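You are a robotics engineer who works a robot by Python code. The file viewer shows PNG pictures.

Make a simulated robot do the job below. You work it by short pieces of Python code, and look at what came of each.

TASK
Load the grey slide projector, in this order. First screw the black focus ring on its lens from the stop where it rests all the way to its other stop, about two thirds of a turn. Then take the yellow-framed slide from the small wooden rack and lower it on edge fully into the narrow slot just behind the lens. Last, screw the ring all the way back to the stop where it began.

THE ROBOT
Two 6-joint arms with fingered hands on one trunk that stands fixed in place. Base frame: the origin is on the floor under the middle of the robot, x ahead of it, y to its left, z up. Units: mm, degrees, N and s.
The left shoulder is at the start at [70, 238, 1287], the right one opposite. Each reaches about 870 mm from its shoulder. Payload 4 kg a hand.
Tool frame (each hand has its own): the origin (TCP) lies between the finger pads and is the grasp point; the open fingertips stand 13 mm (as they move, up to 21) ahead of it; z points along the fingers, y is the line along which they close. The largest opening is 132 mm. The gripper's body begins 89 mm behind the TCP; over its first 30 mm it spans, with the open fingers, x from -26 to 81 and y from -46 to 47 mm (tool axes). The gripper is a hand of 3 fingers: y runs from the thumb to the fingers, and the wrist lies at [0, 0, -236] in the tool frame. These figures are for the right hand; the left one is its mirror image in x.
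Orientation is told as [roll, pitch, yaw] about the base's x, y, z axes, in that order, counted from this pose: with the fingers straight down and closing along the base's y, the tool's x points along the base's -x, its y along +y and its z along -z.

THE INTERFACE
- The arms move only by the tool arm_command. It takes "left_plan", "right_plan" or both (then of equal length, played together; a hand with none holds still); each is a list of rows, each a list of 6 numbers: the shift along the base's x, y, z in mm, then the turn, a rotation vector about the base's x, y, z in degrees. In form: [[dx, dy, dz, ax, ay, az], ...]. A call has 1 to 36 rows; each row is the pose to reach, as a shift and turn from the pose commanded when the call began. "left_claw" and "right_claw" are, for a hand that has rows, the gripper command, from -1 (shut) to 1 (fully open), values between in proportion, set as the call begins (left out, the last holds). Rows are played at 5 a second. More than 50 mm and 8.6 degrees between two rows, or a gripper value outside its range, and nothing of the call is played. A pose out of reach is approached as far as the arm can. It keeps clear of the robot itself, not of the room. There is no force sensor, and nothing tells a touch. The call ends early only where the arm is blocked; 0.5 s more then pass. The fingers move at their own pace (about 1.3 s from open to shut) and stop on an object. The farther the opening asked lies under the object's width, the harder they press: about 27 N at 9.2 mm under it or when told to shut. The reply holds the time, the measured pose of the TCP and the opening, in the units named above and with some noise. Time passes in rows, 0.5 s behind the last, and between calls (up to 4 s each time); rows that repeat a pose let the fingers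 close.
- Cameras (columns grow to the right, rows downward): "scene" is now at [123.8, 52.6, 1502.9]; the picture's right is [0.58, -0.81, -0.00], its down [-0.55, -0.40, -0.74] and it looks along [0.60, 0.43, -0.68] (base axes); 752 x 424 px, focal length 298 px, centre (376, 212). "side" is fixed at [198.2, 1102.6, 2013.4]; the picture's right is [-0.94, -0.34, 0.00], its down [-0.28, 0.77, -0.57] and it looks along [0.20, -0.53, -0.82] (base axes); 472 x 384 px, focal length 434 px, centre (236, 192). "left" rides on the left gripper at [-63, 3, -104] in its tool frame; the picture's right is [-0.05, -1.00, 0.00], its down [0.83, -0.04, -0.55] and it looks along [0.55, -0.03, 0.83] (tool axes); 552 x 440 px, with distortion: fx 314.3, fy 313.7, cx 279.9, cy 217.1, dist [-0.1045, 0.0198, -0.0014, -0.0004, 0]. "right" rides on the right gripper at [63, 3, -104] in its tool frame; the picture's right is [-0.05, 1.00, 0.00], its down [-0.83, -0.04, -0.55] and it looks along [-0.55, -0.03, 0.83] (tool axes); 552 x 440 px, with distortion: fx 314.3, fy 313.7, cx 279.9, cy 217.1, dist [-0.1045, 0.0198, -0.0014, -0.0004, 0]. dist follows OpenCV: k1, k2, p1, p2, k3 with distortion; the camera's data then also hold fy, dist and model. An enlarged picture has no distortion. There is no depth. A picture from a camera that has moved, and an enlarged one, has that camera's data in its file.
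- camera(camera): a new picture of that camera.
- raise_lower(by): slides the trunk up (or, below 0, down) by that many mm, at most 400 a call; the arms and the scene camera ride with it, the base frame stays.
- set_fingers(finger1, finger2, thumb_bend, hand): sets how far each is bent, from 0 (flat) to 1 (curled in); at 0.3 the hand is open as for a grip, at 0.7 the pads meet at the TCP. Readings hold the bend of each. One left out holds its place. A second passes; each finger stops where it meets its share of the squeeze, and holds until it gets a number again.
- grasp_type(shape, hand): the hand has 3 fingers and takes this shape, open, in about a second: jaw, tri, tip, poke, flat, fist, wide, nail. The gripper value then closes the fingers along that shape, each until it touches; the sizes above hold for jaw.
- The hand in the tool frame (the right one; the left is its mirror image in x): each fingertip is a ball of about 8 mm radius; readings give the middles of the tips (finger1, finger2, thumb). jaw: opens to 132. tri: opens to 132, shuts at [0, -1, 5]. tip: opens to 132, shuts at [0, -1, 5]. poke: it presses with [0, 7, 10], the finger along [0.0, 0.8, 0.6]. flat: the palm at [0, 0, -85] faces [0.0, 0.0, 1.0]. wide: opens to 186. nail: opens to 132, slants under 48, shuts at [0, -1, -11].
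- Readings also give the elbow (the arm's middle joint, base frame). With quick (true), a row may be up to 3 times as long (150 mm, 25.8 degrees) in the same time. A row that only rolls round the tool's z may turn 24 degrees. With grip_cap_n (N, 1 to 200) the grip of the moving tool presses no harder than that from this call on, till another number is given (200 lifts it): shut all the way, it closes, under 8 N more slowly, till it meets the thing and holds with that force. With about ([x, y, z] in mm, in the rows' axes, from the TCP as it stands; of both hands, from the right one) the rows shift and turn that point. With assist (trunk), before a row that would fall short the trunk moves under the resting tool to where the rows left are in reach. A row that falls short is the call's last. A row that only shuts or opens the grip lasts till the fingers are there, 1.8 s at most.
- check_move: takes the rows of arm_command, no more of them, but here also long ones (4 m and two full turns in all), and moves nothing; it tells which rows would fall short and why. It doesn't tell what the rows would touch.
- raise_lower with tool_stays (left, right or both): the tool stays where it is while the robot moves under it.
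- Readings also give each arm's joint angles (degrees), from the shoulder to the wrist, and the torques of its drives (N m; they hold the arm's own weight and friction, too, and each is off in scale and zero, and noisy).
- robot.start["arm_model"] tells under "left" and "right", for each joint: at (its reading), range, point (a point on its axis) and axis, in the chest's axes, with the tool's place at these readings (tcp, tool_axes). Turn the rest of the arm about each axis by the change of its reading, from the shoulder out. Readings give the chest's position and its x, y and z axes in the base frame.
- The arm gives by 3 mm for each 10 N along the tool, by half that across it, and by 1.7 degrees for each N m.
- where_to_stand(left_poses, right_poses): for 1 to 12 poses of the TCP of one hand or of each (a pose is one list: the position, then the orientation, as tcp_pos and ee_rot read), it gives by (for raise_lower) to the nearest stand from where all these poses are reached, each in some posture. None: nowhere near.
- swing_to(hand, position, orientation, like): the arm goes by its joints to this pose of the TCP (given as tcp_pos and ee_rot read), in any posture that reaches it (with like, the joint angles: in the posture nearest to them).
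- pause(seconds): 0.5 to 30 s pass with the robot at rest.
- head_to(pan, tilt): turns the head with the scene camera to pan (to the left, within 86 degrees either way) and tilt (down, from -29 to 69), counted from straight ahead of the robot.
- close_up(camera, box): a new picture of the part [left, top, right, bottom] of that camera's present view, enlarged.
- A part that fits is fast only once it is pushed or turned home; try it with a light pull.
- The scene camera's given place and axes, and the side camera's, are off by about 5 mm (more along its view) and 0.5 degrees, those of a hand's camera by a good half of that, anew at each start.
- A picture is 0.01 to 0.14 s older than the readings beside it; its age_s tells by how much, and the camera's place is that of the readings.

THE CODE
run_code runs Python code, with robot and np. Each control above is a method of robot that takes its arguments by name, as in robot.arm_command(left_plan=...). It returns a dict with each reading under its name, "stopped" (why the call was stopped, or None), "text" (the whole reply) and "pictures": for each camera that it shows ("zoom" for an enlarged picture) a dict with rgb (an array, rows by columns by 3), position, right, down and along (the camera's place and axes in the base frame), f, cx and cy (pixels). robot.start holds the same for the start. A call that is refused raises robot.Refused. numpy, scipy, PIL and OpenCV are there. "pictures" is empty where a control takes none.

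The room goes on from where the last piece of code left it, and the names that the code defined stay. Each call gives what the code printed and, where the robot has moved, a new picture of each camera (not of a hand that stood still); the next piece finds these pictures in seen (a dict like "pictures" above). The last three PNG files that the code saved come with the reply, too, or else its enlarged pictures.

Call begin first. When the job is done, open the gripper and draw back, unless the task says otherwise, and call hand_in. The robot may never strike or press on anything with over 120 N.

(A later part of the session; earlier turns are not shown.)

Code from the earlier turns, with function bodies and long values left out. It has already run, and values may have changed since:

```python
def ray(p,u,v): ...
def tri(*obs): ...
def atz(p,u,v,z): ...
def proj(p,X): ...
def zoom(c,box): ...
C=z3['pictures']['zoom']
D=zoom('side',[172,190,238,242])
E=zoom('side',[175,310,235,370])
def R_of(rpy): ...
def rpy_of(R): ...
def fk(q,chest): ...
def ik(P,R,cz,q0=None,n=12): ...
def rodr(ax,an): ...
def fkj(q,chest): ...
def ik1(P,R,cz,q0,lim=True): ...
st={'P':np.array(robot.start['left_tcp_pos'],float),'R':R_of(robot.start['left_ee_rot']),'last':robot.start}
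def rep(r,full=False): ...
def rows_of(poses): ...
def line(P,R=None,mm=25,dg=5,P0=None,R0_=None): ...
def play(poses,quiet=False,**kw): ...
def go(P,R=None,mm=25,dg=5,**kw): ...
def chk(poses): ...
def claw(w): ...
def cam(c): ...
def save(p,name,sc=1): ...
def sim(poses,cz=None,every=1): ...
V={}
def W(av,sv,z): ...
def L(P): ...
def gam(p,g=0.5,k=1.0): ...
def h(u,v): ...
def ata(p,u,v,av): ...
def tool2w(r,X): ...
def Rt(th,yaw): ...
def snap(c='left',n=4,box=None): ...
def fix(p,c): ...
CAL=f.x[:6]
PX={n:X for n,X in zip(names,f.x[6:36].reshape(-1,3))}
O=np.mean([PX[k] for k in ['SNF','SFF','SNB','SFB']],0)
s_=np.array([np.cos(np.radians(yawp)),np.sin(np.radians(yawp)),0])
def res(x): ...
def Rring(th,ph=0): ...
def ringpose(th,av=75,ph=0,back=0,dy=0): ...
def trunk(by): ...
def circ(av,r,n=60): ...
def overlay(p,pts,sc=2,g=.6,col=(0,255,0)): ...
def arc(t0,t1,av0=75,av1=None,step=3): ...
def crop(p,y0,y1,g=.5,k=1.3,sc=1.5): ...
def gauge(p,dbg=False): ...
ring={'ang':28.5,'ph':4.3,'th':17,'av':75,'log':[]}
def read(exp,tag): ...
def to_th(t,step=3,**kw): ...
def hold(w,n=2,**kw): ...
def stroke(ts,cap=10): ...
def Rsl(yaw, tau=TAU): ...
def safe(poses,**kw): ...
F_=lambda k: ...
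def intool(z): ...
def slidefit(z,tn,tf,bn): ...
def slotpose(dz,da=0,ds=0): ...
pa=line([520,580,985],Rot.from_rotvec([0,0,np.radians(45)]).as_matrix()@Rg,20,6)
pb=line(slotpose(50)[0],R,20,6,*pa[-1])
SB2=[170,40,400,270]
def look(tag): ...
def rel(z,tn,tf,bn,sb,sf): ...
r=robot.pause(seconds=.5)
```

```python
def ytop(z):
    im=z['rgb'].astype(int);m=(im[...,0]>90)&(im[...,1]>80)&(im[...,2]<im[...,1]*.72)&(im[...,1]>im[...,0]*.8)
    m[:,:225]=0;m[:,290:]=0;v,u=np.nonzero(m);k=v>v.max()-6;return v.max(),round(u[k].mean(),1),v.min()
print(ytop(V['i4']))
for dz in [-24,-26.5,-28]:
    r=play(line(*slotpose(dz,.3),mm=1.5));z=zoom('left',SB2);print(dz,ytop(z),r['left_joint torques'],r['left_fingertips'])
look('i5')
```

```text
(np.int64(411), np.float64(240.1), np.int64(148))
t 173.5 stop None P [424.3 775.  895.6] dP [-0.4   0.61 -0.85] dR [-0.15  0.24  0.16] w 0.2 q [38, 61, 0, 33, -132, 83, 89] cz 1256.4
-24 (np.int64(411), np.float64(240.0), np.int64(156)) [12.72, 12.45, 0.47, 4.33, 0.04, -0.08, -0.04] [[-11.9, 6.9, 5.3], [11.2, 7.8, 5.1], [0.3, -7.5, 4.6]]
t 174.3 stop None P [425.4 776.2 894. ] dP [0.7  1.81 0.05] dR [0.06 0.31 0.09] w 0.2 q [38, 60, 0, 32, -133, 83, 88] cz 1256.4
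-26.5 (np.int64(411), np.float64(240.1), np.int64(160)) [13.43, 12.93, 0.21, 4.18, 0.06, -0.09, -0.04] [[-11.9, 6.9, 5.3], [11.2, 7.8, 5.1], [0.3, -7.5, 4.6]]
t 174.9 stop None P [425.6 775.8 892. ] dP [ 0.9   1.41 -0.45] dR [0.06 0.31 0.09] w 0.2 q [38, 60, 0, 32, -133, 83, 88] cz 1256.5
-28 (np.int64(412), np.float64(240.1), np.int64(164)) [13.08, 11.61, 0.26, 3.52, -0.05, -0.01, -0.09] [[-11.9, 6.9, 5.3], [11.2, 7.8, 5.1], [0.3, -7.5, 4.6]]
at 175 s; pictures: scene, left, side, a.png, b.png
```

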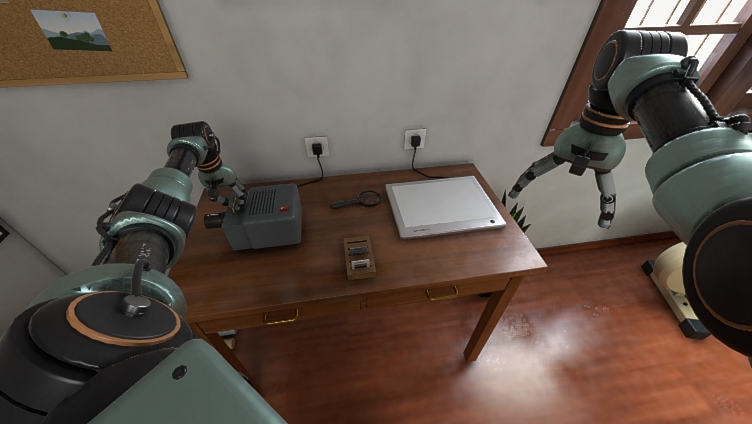

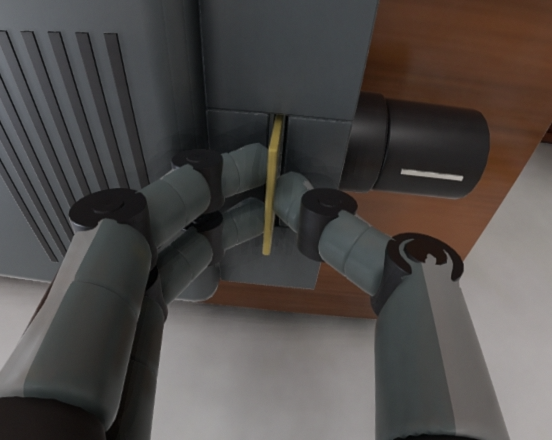

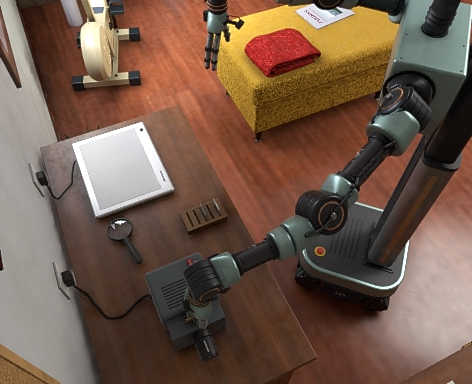

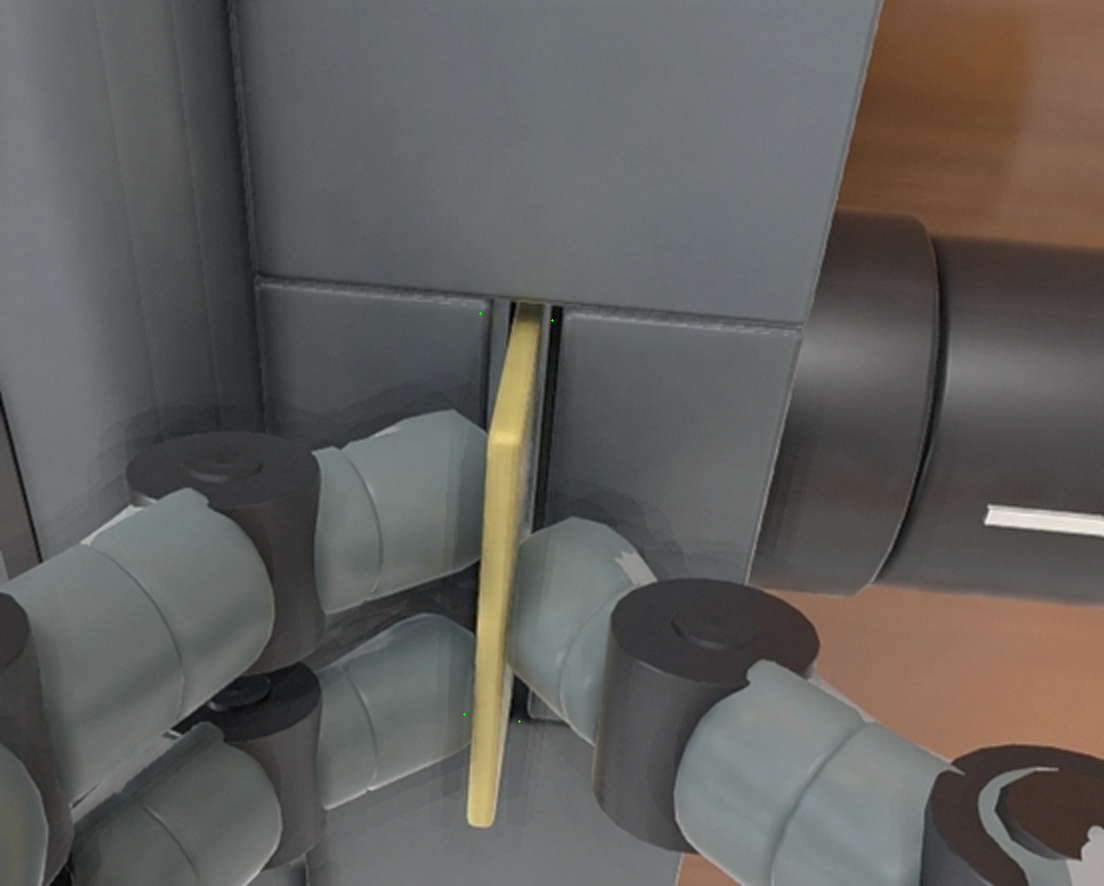

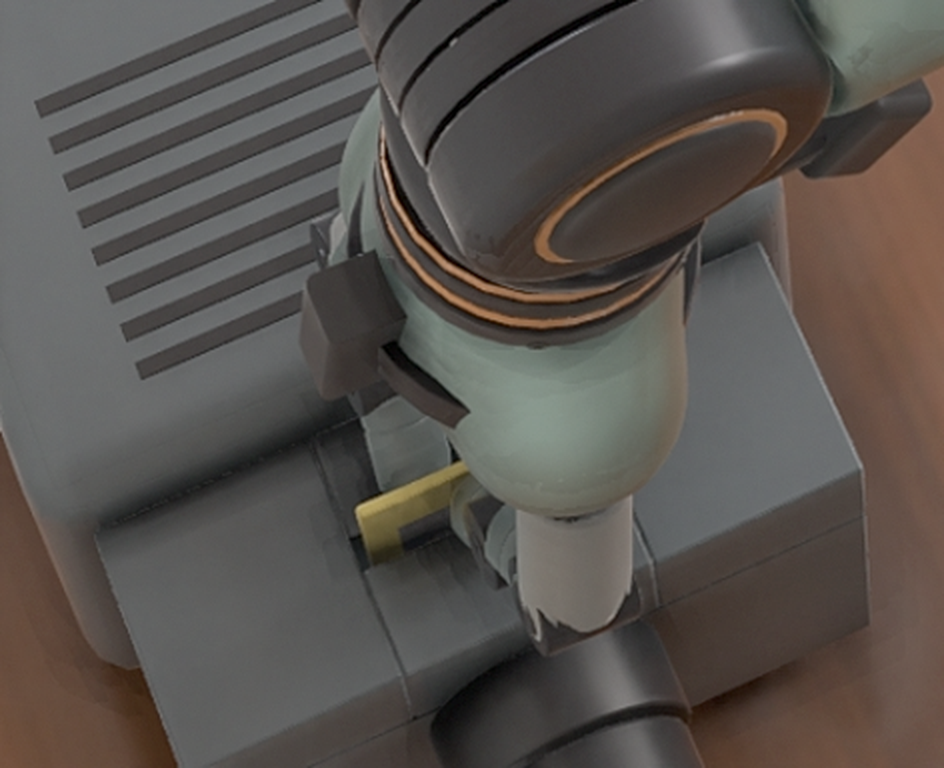

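```python
r=hold(12,4);rep(r);print(r['left_fingertips'])
V['i6']=zoom('left',SB2);print(ytop(V['i6']));save(gam(V['i6'],.75),'c.png',2)
play(line(st['P']+[0,0,40],None,5));robot.pause(seconds=.5)
look('i7')
```

```text
t 176.7 stop None P [425.2 776.2 891.5] dP [ 0.5   1.81 -0.95] dR [-0.08  0.17  0.06] w 11.7 q [38, 60, 0, 32, -133, 83, 88] cz 1256.4
[[-11.4, 12.9, 5.5], [12.4, 13.8, 4.7], [0.7, -14.0, 4.3]]
(np.int64(414), np.float64(238.5), np.int64(165))
t 178.7 stop None P [425.3 774.7 933.7] dP [0.6  0.31 1.25] dR [-0.01  0.24  0.17] w 13.1 q [38, 63, 0, 38, -131, 88, 91] cz 1256.4
at 179 s; pictures: scene, left, side, c.png, a.png, b.png
```

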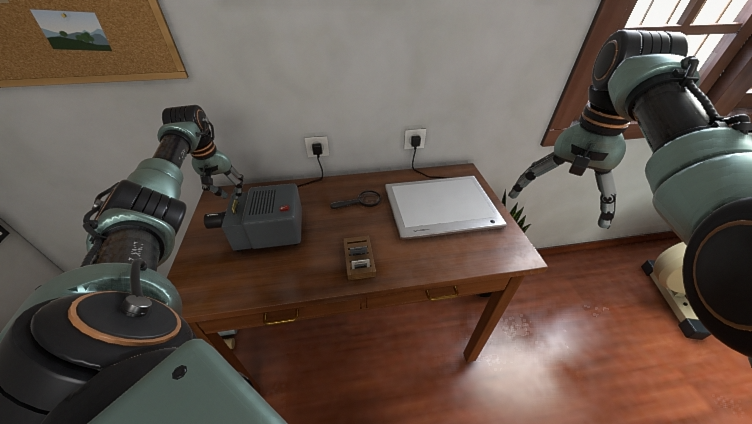

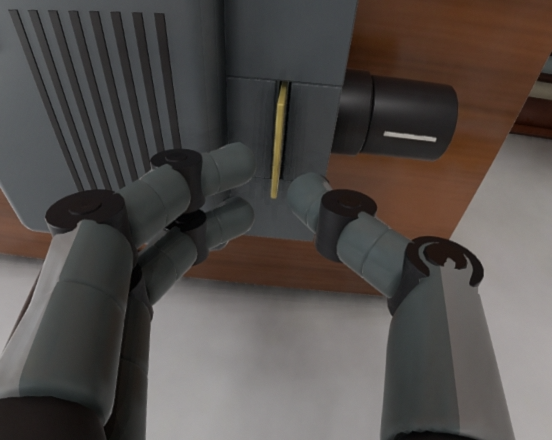

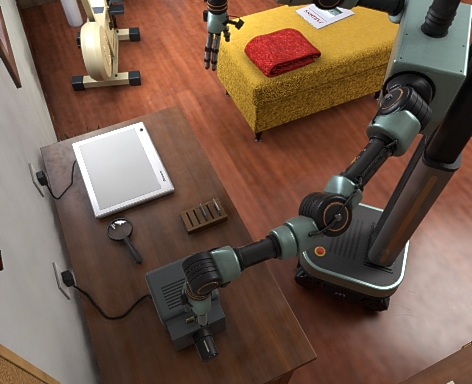

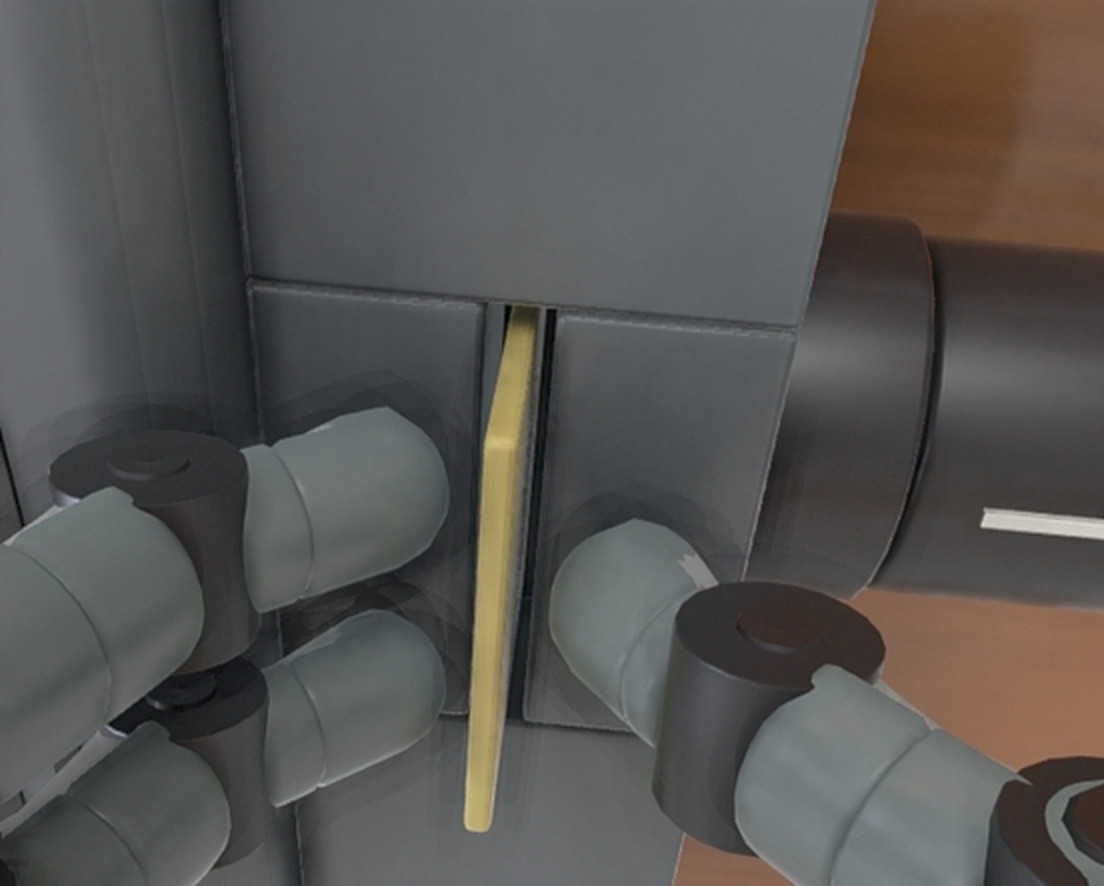

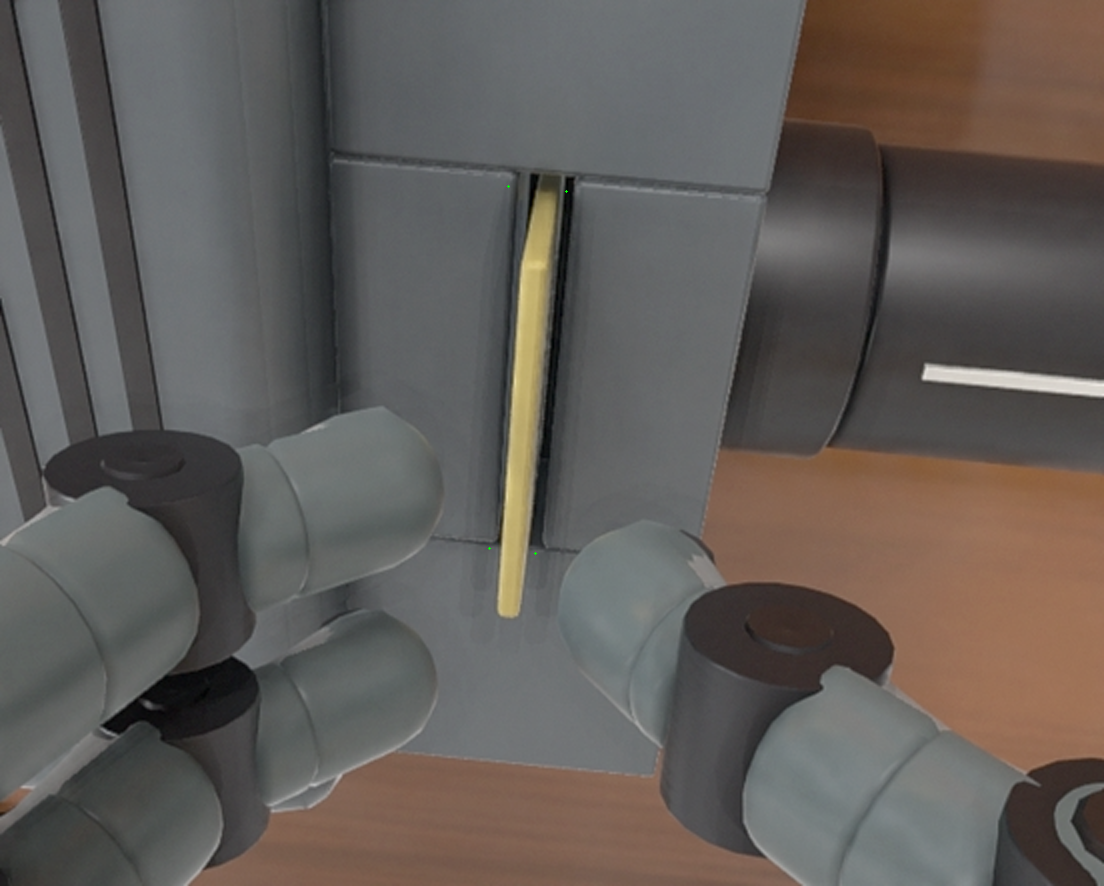

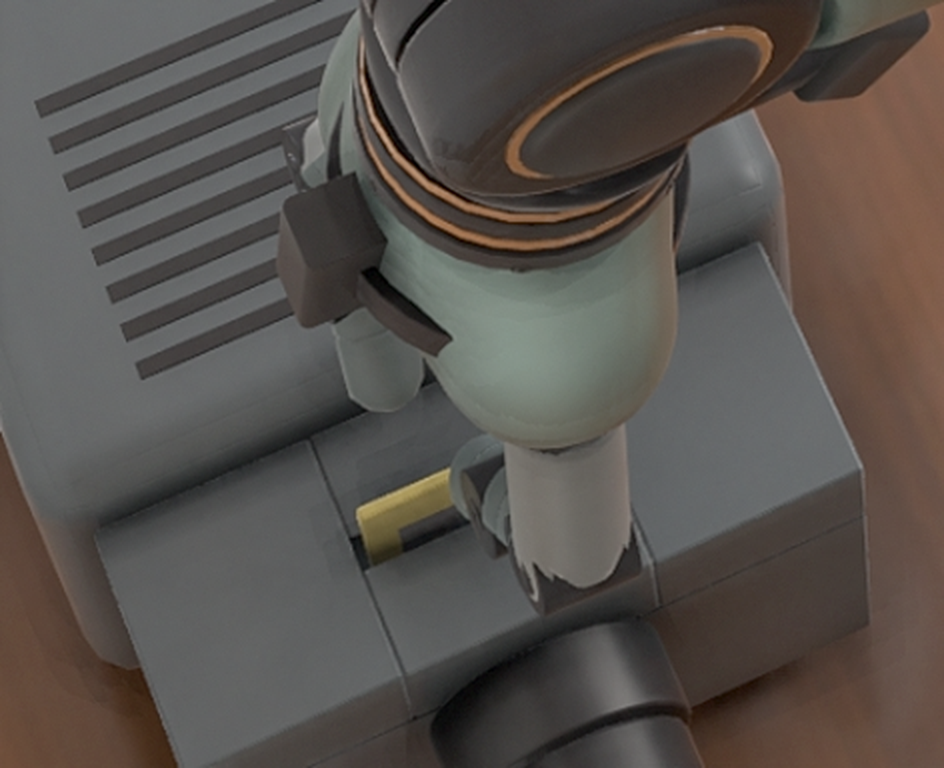

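```python
def ats(p,u,v,sv):
    o,d=ray(p,u,v);return L(o+d*(sv-(o-O)@s_)/(d@s_))
print('slot floor at far end',ats(F_('i2'),*h(541,491),26.5),'far rim',ats(F_('i7'),*h(547,547),26.5))
print('slide top',L(tri((F_('i7'),*h(534,265)),(F_('i6'),*h(501,444)))[0]),L(tri((F_('i7'),*h(508,614)),(F_('i6'),*h(478,828)))[0]))
r=trunk(110)
P,R=ringpose(30)
pa=line(W(40,-20,1000),Rring(14),20,8)
pb=line(P+[0,0,96],R,15,5,*pa[-1])
sim(pa+pb,every=4)
safe(pa+pb,left_claw=claw(110));robot.pause(seconds=.5)
V['after2']=cam('left');save(overlay(V['after2'],circ(98,24)+list(PX.values()),g=.7),'a.png')
```

```text
slot floor at far end [  2.9   26.5  850.09] far rim [  5.43  26.5  875.02]
slide top [  1.31 -26.94 900.16] [  1.21  20.97 900.16]
t 181.1 stop None P [ 425.1  774.9 1039.9] dP [ 0.4   0.51 -2.55] dR [-0.08  0.31  0.07] w 13.1 q [37, 63, 0, 38, -131, 88, 91] cz 1366.1
0 [ 421.  776. 1039.] [  37.   63.    0.   38. -131.   87.   83.] 0.3 elbow [ 182.  524. 1269.]
4 [ 407.  780. 1025.] [  26.   66.    0.   44. -125.   83.   57.] 0.0 elbow [ 155.  531. 1262.]
8 [ 394.  785. 1011.] [  13.   70.    0.   50. -115.   76.   31.] 0.0 elbow [ 124.  539. 1267.]
12 [381. 795. 989.] [  -3.   75.    0.   55. -104.   63.   11.] 0.0 elbow [  96.  547. 1281.]
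16 [373. 820. 945.] [ -14.   73.    0.   54. -101.   42.   11.] 0.0 elbow [  78.  545. 1270.]
17 [371. 827. 934.] [ -14.   71.    0.   53. -102.   38.   11.] 0.0 elbow [  75.  542. 1260.]
t 185.2 stop None P [371.1 826.8 932.7] dP [-0.31  0.1  -1.63] dR [0.14 0.14 0.  ] w 108.8 q [-17, 73, 0, 55, -101, 37, 12] cz 1366.9
at 186 s; pictures: scene, right, left, side, a.png
```

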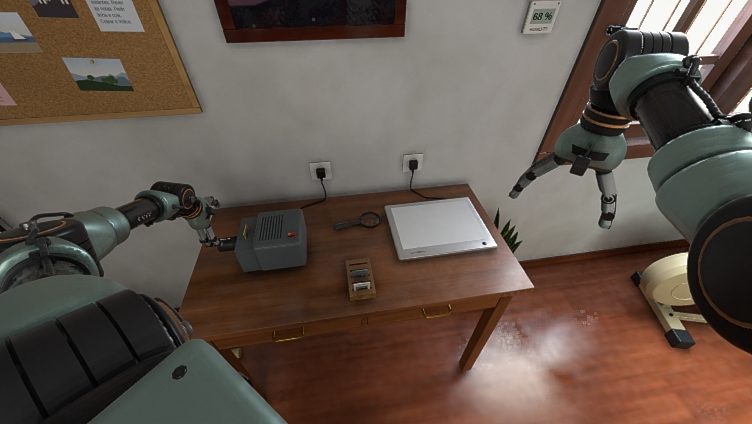

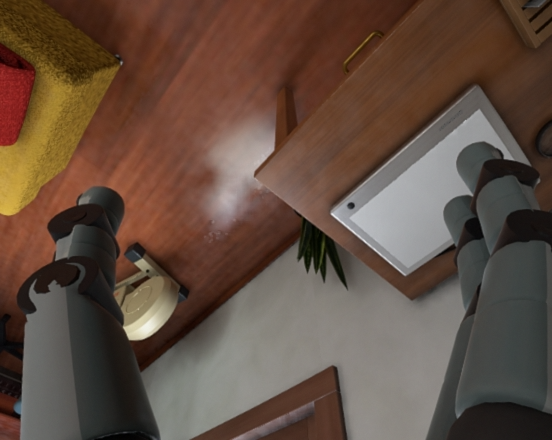

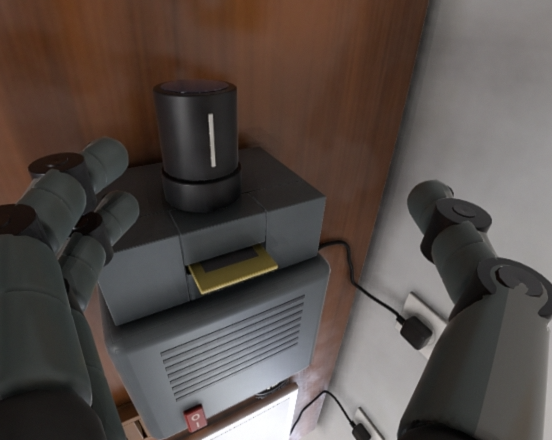

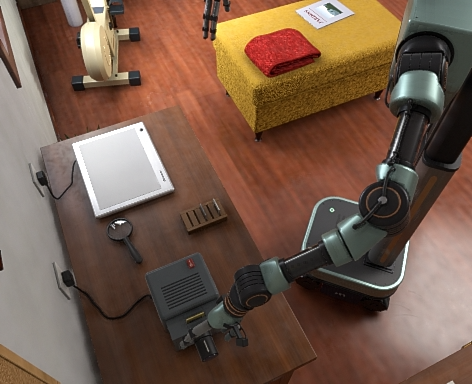

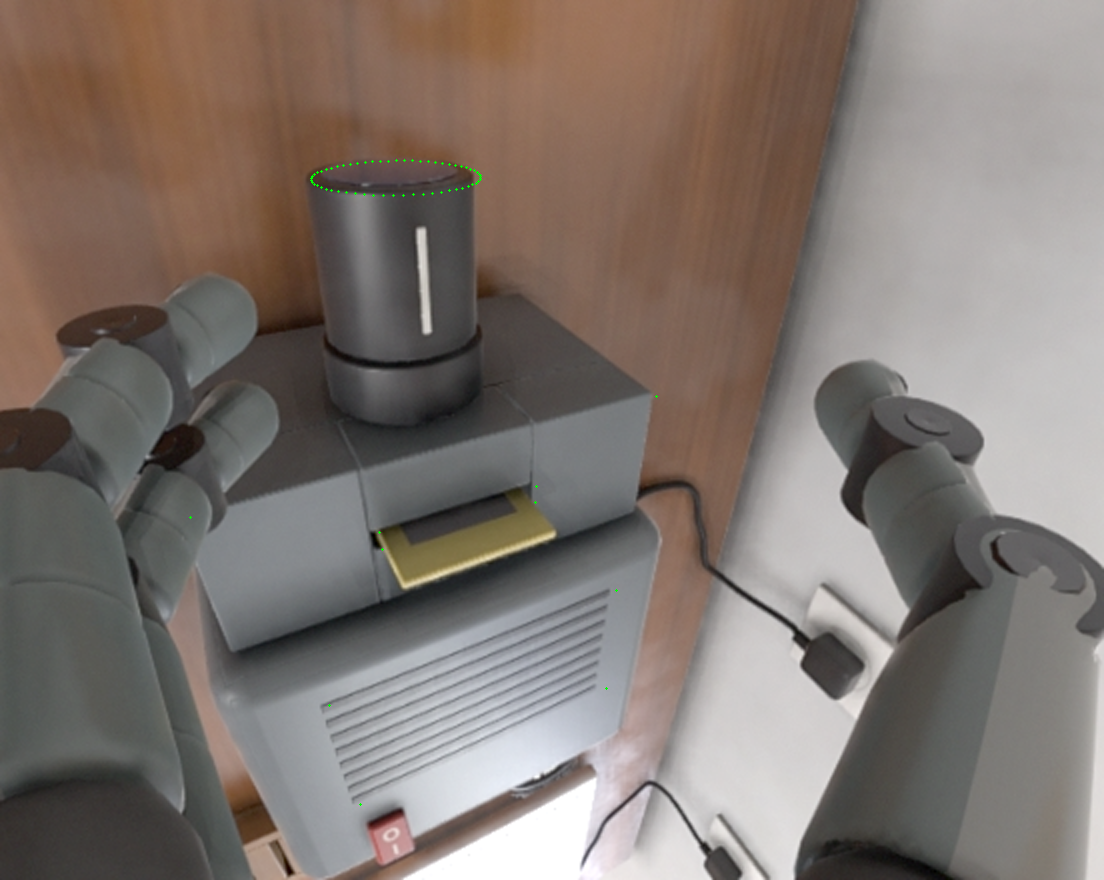

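```python
r=trunk(-56);r=trunk(-40)
ring['th']=30
play([ringpose(30)]*2,left_claw=claw(80));read(0,'open')
for k in range(4):
    if not stroke([17,26,35.5,45]): break
rep(st['last'])
save(gam(cam('left'),.7),'a.png',1.5)
```

```text
t 187.0 stop None P [371.  826.3 877.8] dP [-0.41 -0.4  -0.53] dR [0.21 0.07 0.1 ] w 108.8 q [-17, 73, 0, 55, -101, 37, 13] cz 1310.2
t 188.1 stop None P [370.9 826.7 836.4] dP [-0.51  0.   -1.93] dR [0.21 0.07 0.1 ] w 108.8 q [-17, 73, 0, 55, -101, 37, 13] cz 1270.8
t 189.8 stop None P [370.9 827.1 836.2] dP [-0.51  0.4  -2.13] dR [0.14 0.14 0.  ] w 79.6 q [-17, 73, 0, 55, -101, 37, 13] cz 1270.8
  open th 30 exp +0.0 got +0.0 total 240.1 gap 20.2 rms 0.016 c [  1.3 832.7  24.8] w 79.6
  grip th 17 exp +0.0 got -0.2 total 239.9 gap 20.0 rms 0.015 c [  1.7 834.   24.8] w 43.2
  turn th 26 exp -9.0 got -8.8 total 231.1 gap 19.8 rms 0.018 c [  0.3 833.8  24.6] w 42.8
  turn th 35.5 exp -9.5 got -9.7 total 221.4 gap 20.2 rms 0.014 c [  0.1 835.5  24.4] w 42.3
  turn th 45 exp -9.5 got -9.3 total 212.1 gap 20.8 rms 0.015 c [  1.6 833.8  24.8] w 42.3
  grip th 17 exp +0.0 got +0.0 total 212.1 gap 19.5 rms 0.02 c [  2.1 834.   24.5] w 43.5
  turn th 26 exp -9.0 got -8.1 total 204.0 gap 19.8 rms 0.017 c [  0.1 834.5  24.4] w 43.3
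  turn th 35.5 exp -9.5 got -9.5 total 194.5 gap 20.0 rms 0.016 c [  1.6 834.1  24.7] w 43.3
  turn th 45 exp -9.5 got -9.5 total 185.0 gap 20.0 rms 0.016 c [  0.6 835.2  24.5] w 42.8
  grip th 17 exp +0.0 got +0.1 total 185.1 gap 19.8 rms 0.016 c [ -0.5 834.1  24.6] w 42.8
  turn th 26 exp -9.0 got -9.3 total 175.8 gap 20.0 rms 0.017 c [  0.4 834.4  24.4] w 42.8
  turn th 35.5 exp -9.5 got -9.3 total 166.5 gap 20.2 rms 0.015 c [  0.9 833.1  24.6] w 42.8
  turn th 45 exp -9.5 got -9.4 total 157.1 gap 31.0 rms 0.016 c [  1.3 833.7  24.7] w 42.8
  grip th 17 exp +0.0 got -0.2 total 156.9 gap 19.5 rms 0.018 c [ -0.3 834.9  24.4] w 42.6
  turn th 26 exp -9.0 got -8.5 total 148.4 gap 19.8 rms 0.019 c [  1.6 833.7  24.5] w 42.2
  turn th 35.5 exp -9.5 got -9.1 total 139.3 gap 20.0 rms 0.017 c [  0.3 835.2  24.4] w 42.0
  turn th 45 exp -9.5 got -9.3 total 130.0 gap 20.2 rms 0.017 c [  0.1 835.5  24.4] w 42.0
t 225.4 stop None P [369.8 827.6 836.2] dP [-1.09  1.42 -1.57] dR [0.14 0.14 0.  ] w 42.0 q [-38, 78, 0, 65, -137, 12, 63] cz 1271.8
at 225 s; pictures: scene, right, left, side, a.png
```

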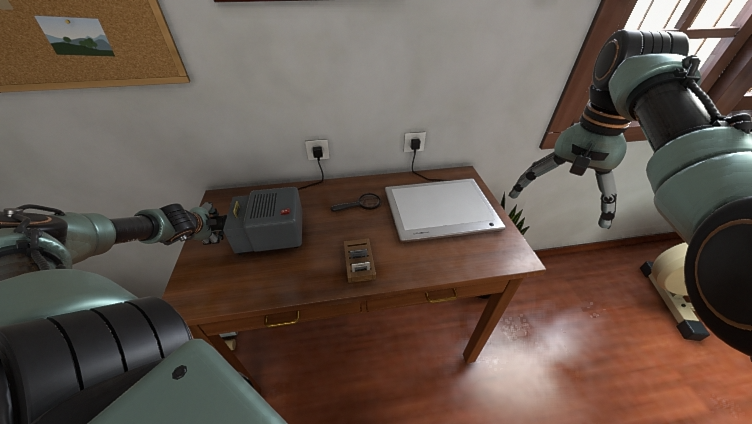

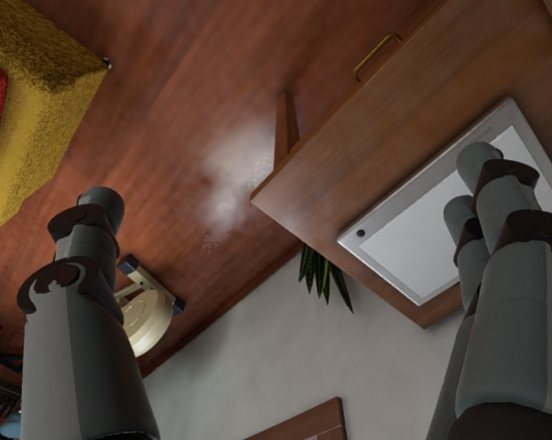

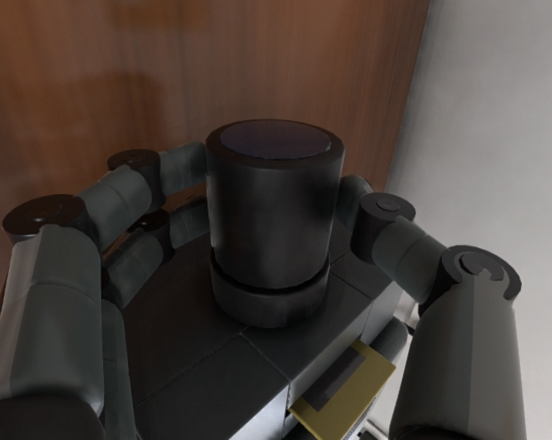

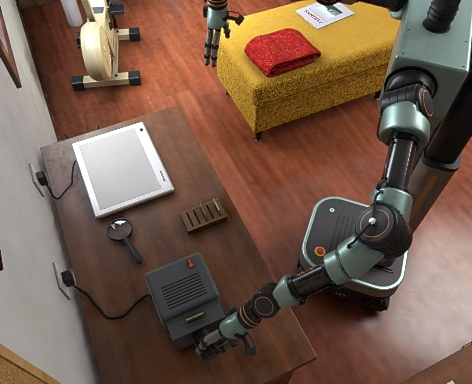

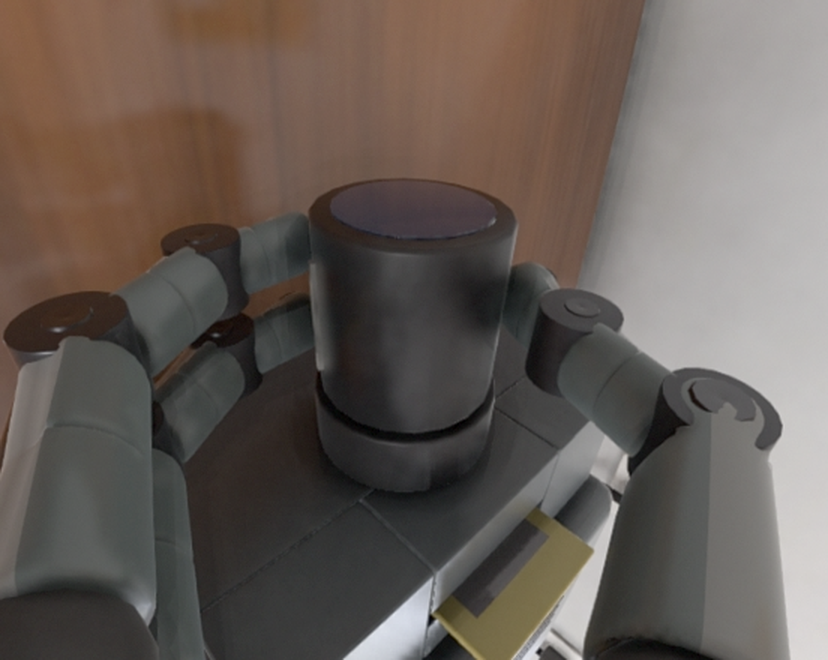

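```python
ok=True
for k in range(4):
    ok=stroke([17,26,35.5,45])
    if not ok: break
if ok: stroke([17,25,32,36,40,44])
rep(st['last'])
save(gam(cam('left'),.7),'a.png',1.5)
```

```text
grip th 17 exp +0.0 got +0.0 total 130.0 gap 19.8 rms 0.016 c [  0.6 834.1  24.4] w 43.8
  turn th 26 exp -9.0 got -8.2 total 121.8 gap 20.0 rms 0.018 c [  0.5 834.1  24.5] w 44.4
  turn th 35.5 exp -9.5 got -9.1 total 112.7 gap 20.5 rms 0.016 c [  0.3 833.8  24.4] w 44.4
  turn th 45 exp -9.5 got -9.6 total 103.1 gap 31.0 rms 0.015 c [  0.8 833.6  24.5] w 44.0
  grip th 17 exp +0.0 got +0.0 total 103.1 gap 19.5 rms 0.019 c [  0.7 832.8  24.7] w 43.9
  turn th 26 exp -9.0 got -8.8 total 94.3 gap 19.8 rms 0.019 c [  0.3 834.2  24.6] w 44.0
  turn th 35.5 exp -9.5 got -9.1 total 85.2 gap 20.0 rms 0.017 c [  1.2 834.   24.5] w 43.7
  turn th 45 exp -9.5 got -9.6 total 75.6 gap 20.0 rms 0.017 c [ -0.1 835.3  24.5] w 43.7
  grip th 17 exp +0.0 got +0.2 total 75.8 gap 19.8 rms 0.016 c [  0.1 834.2  24.4] w 43.3
  turn th 26 exp -9.0 got -9.2 total 66.6 gap 20.0 rms 0.014 c [  0.2 834.   24.7] w 43.7
  turn th 35.5 exp -9.5 got -9.9 total 56.7 gap 20.2 rms 0.016 c [  1.6 834.   24.7] w 43.5
  turn th 45 exp -9.5 got -9.7 total 47.0 gap 20.8 rms 0.017 c [  0.9 834.7  24.7] w 43.5
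  grip th 17 exp +0.0 got +0.1 total 47.1 gap 19.5 rms 0.02 c [  1.  833.4  24.5] w 43.8
  turn th 26 exp -9.0 got -8.6 total 38.5 gap 19.8 rms 0.018 c [  1.8 833.6  24.7] w 43.8
  turn th 35.5 exp -9.5 got -9.2 total 29.3 gap 20.2 rms 0.016 c [  0.8 834.5  24.5] w 43.8
  turn th 45 exp -9.5 got -9.4 total 19.9 gap 20.0 rms 0.017 c [ -0.2 834.6  24.6] w 43.9
  grip th 17 exp +0.0 got -0.4 total 19.5 gap 20.0 rms 0.014 c [  0.1 834.8  24.6] w 44.0
  turn th 25 exp -8.0 got -8.4 total 11.1 gap 19.5 rms 0.014 c [  0.8 835.3  24.4] w 43.1
  turn th 32 exp -7.0 got -7.0 total 4.1 gap 20.2 rms 0.017 c [  0.3 833.2  24.7] w 43.1
  turn th 36 exp -4.0 got -4.0 total 0.1 gap 19.2 rms 0.015 c [  0.8 834.1  24.4] w 43.0
  turn th 40 exp -4.0 got +0.1 total 0.2 gap 20.2 rms 0.014 c [ -0.1 835.4  24.5] w 43.0
SLIP [3.27, 12.31, 0.33, 0.46, 0.03, -0.06, -0.02] [[-12.5, 27.8, 4.5], [11.6, 28.0, 5.0], [0.0, -32.4, 3.9]]
t 273.8 stop None P [370.  826.8 834.8] dP [-1.05  0.46 -3.18] dR [-0.21  0.35  0.1 ] w 43.0 q [-34, 78, 0, 63, -110, 17, 36] cz 1271.2
at 274 s; pictures: scene, left, side, a.png
```

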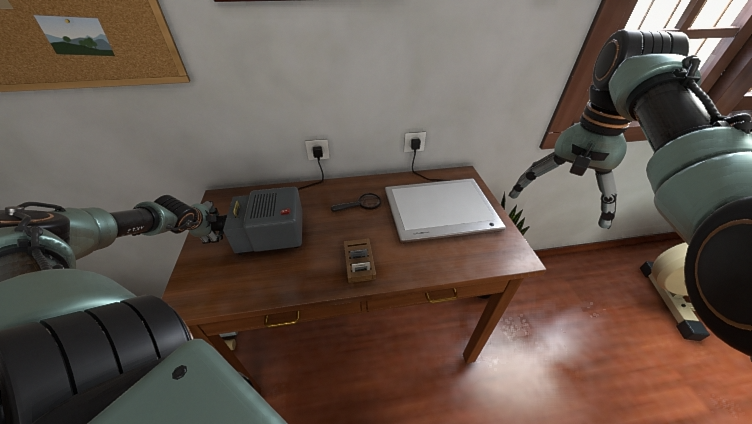

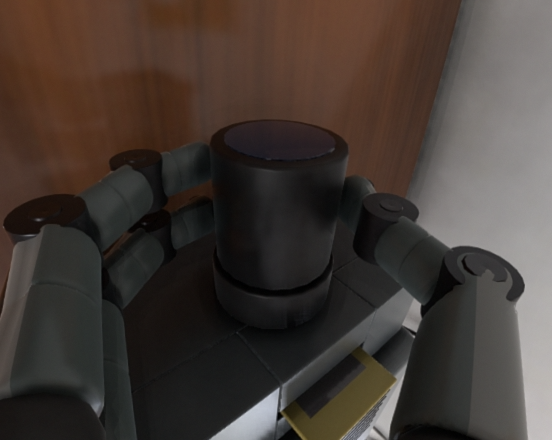

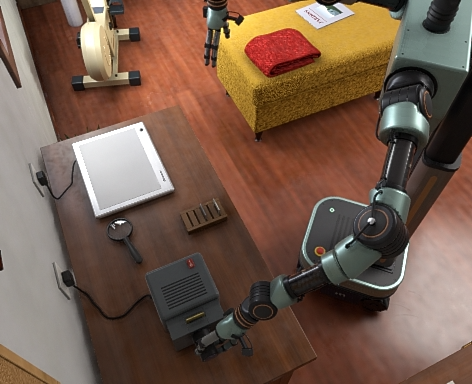

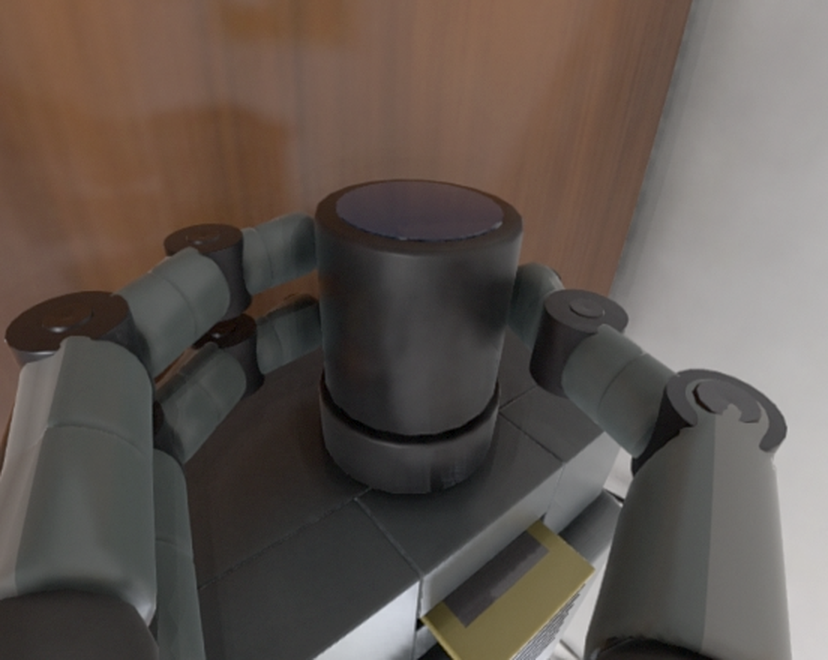

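```python
hold(120,3);read(0,'open')
to_th(28,4);read(0,'open')
r=trunk(110)
pa=line(W(60,-40,1020),Rring(14),20,6)
pb=line([440,610,1060],R_of([0,0,135]),30,6,*pa[-1])
safe(pa+pb,left_claw=1);robot.pause(seconds=2)
C2=zoom('side',[135,245,245,370]);D2=zoom('side',[172,190,238,242]);E2=zoom('side',[175,310,235,370])
save(np.vstack([np.hstack([C['rgb'],E['rgb'],D['rgb']]),np.hstack([C2['rgb'],E2['rgb'],D2['rgb']])]),'a.png')
A2=zoom('scene',[205,190,325,280]);save(A2,'b.png')
```

```text
open th 40 exp +0.0 got -0.1 total 0.1 gap 20.5 rms 0.018 c [  1.1 832.8  24.8] w 120.8
  open th 28 exp +0.0 got +0.1 total 0.2 gap 19.8 rms 0.019 c [  1.1 834.7  24.4] w 120.8
t 278.9 stop None P [370.8 825.7 946.2] dP [-0.68 -1.07 -2.19] dR [-0.07  0.07  0.1 ] w 120.8 q [-12, 71, 0, 52, -102, 41, 10] cz 1381.9
Traceback (most recent call last):
  File "code51", line 6, in <module>
    safe(pa+pb,left_claw=1);robot.pause(seconds=2)
    ~~~~^^^^^^^^^^^^^^^^^^^
  File "code33", line 4, in safe
    if 'every row is in reach' not in t: raise RuntimeError(t)
                                         ^^^^^^^^^^^^^^^^^^^^^
RuntimeError: left hand would fall short: row 4, 5, 6, 7, 8, 9, 10 (row 4: the arm can't take that pose from this posture; short by 14.0 mm and 2.0 degrees; another posture of the arm reaches the last pose; with assist the robot looks for a place from which the rows are in reach)
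left fingertips at the last pose, as now bent (base frame): [[382.0, 570.0, 1053.0], [399.0, 553.0, 1053.0], [487.0, 658.0, 1055.0]]
at 279 s; pictures: scene, right, left, side, 417_zoom.png, 419_zoom.png
```

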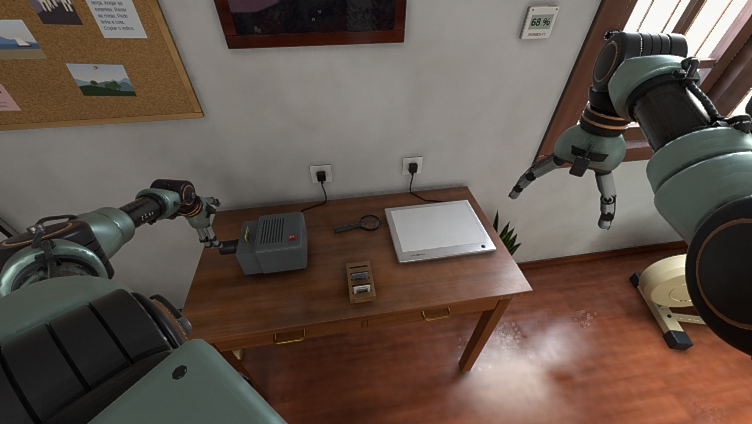

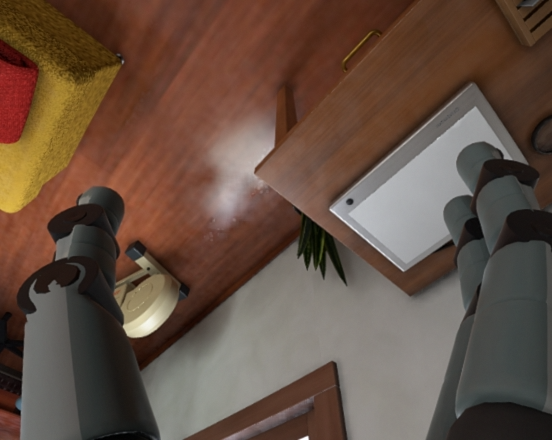

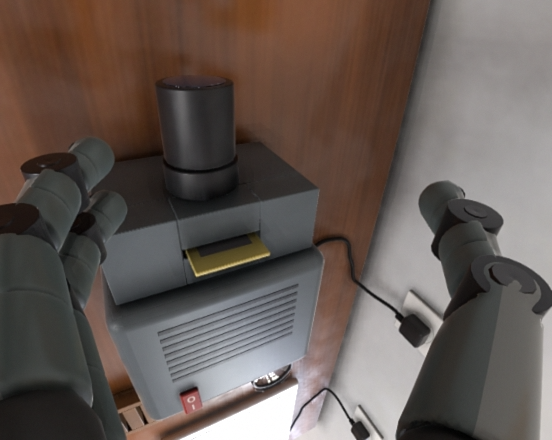

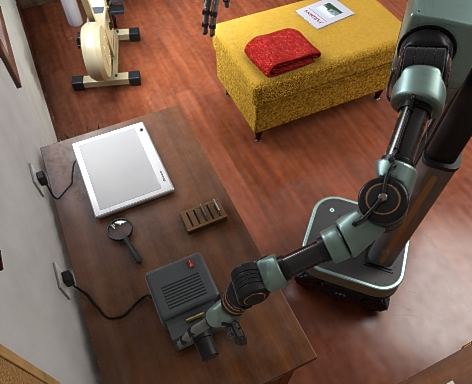

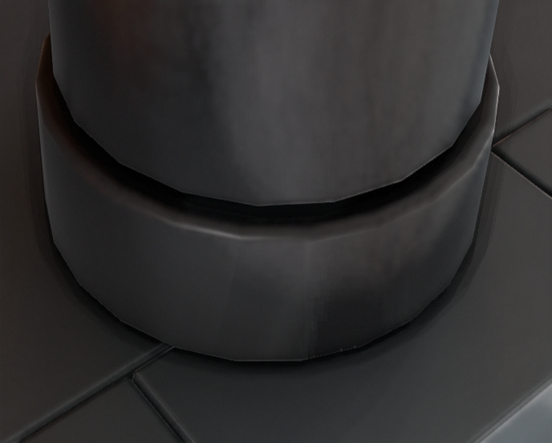

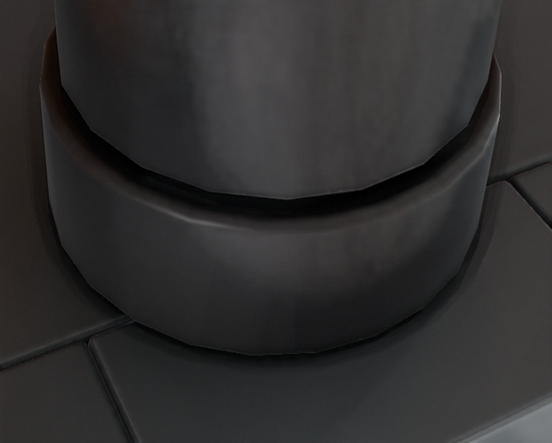

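```python
pa=line(W(50,-15,1005),Rring(12),20,6)
pb=line([460,610,1050],R_of([0,0,135]),30,6,*pa[-1])
safe(pa+pb,left_claw=1);robot.pause(seconds=2)
C2=zoom('side',[135,245,245,370]);D2=zoom('side',[172,190,238,242]);E2=zoom('side',[175,310,235,370])
save(np.vstack([np.hstack([C['rgb'],E['rgb'],D['rgb']]),np.hstack([C2['rgb'],E2['rgb'],D2['rgb']])]),'a.png')
A2=zoom('scene',[205,190,325,280]);save(A2,'b.png')
```

```text
t 282.3 stop None P [ 457.7  608.2 1049.7] dP [-2.3 -1.8 -0.3] dR [-0.07  0.07  0.  ] w 132.4 q [20, 59, 0, 75, -125, 102, 32] cz 1381.7
at 284 s; pictures: scene, left, side, a.png, b.png
```

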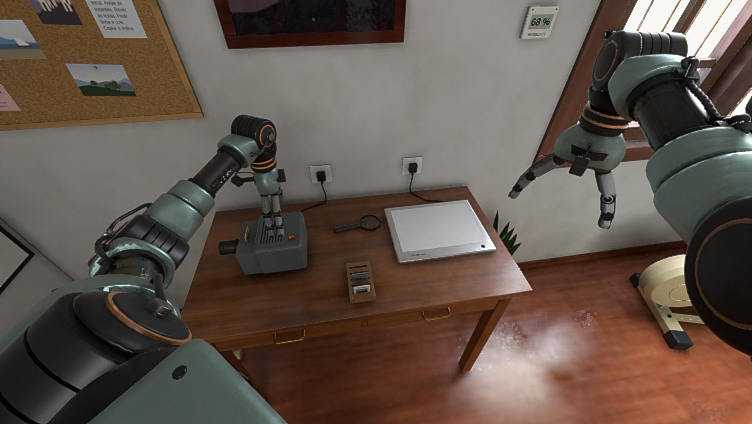

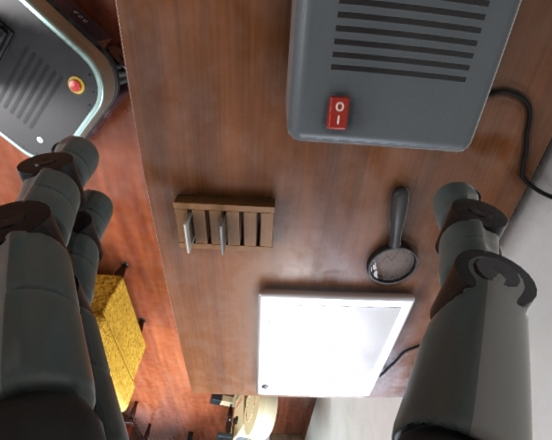

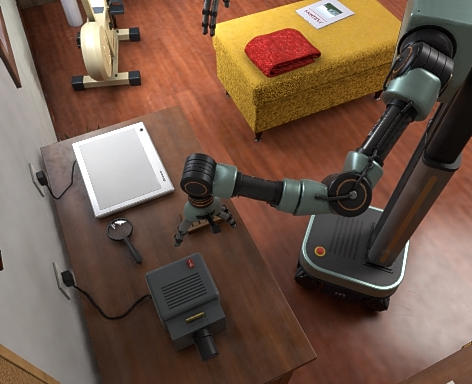

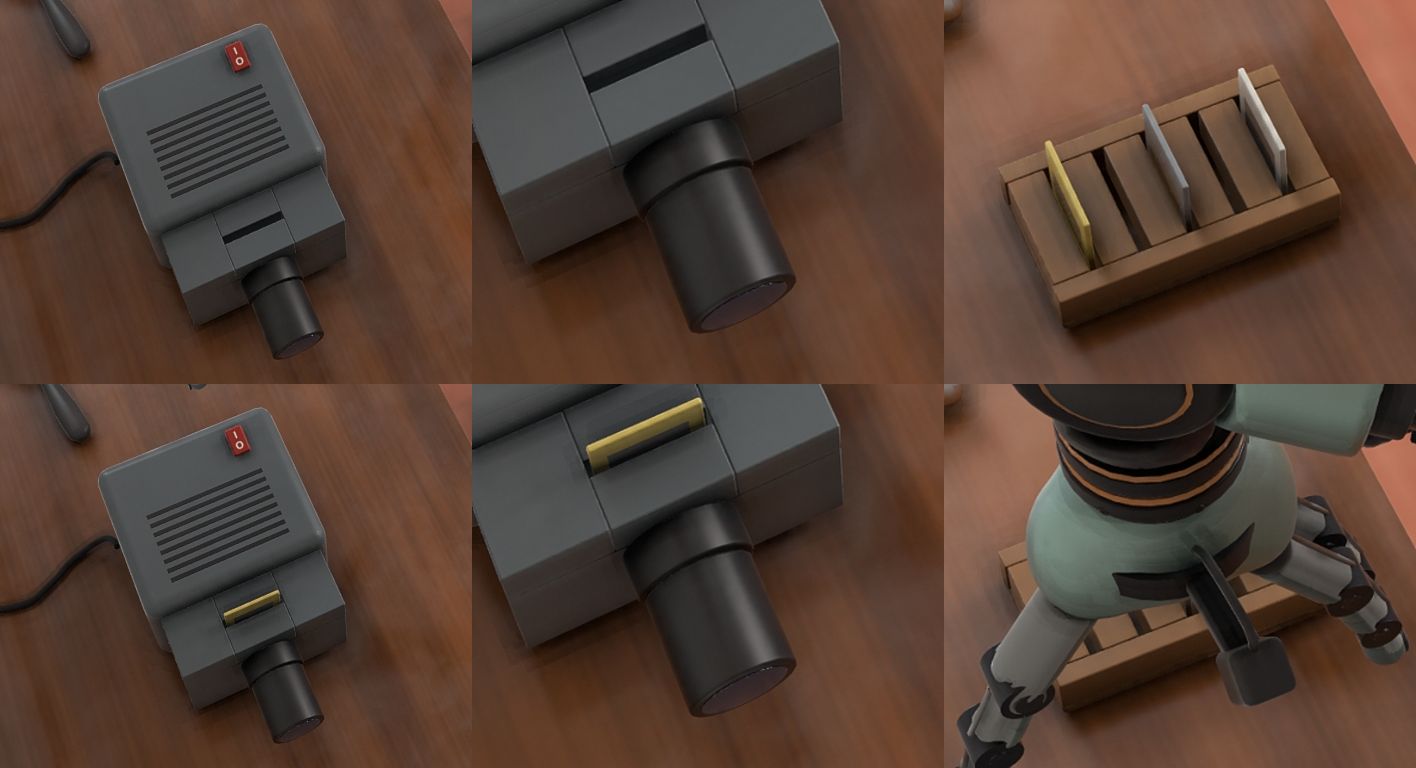

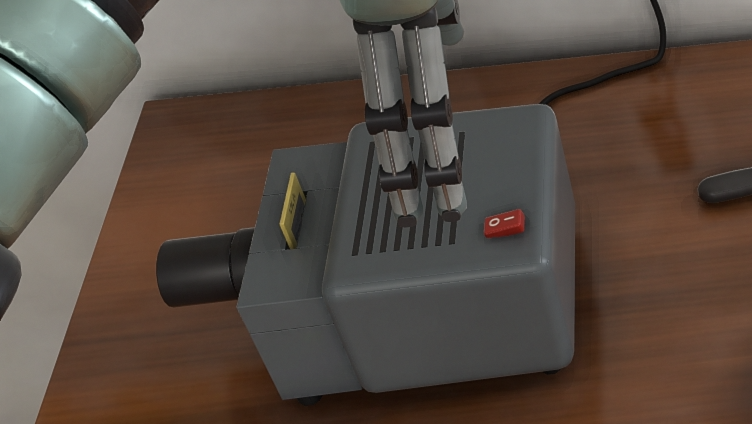

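Request:
hand_in()

```text
Handed in.
```

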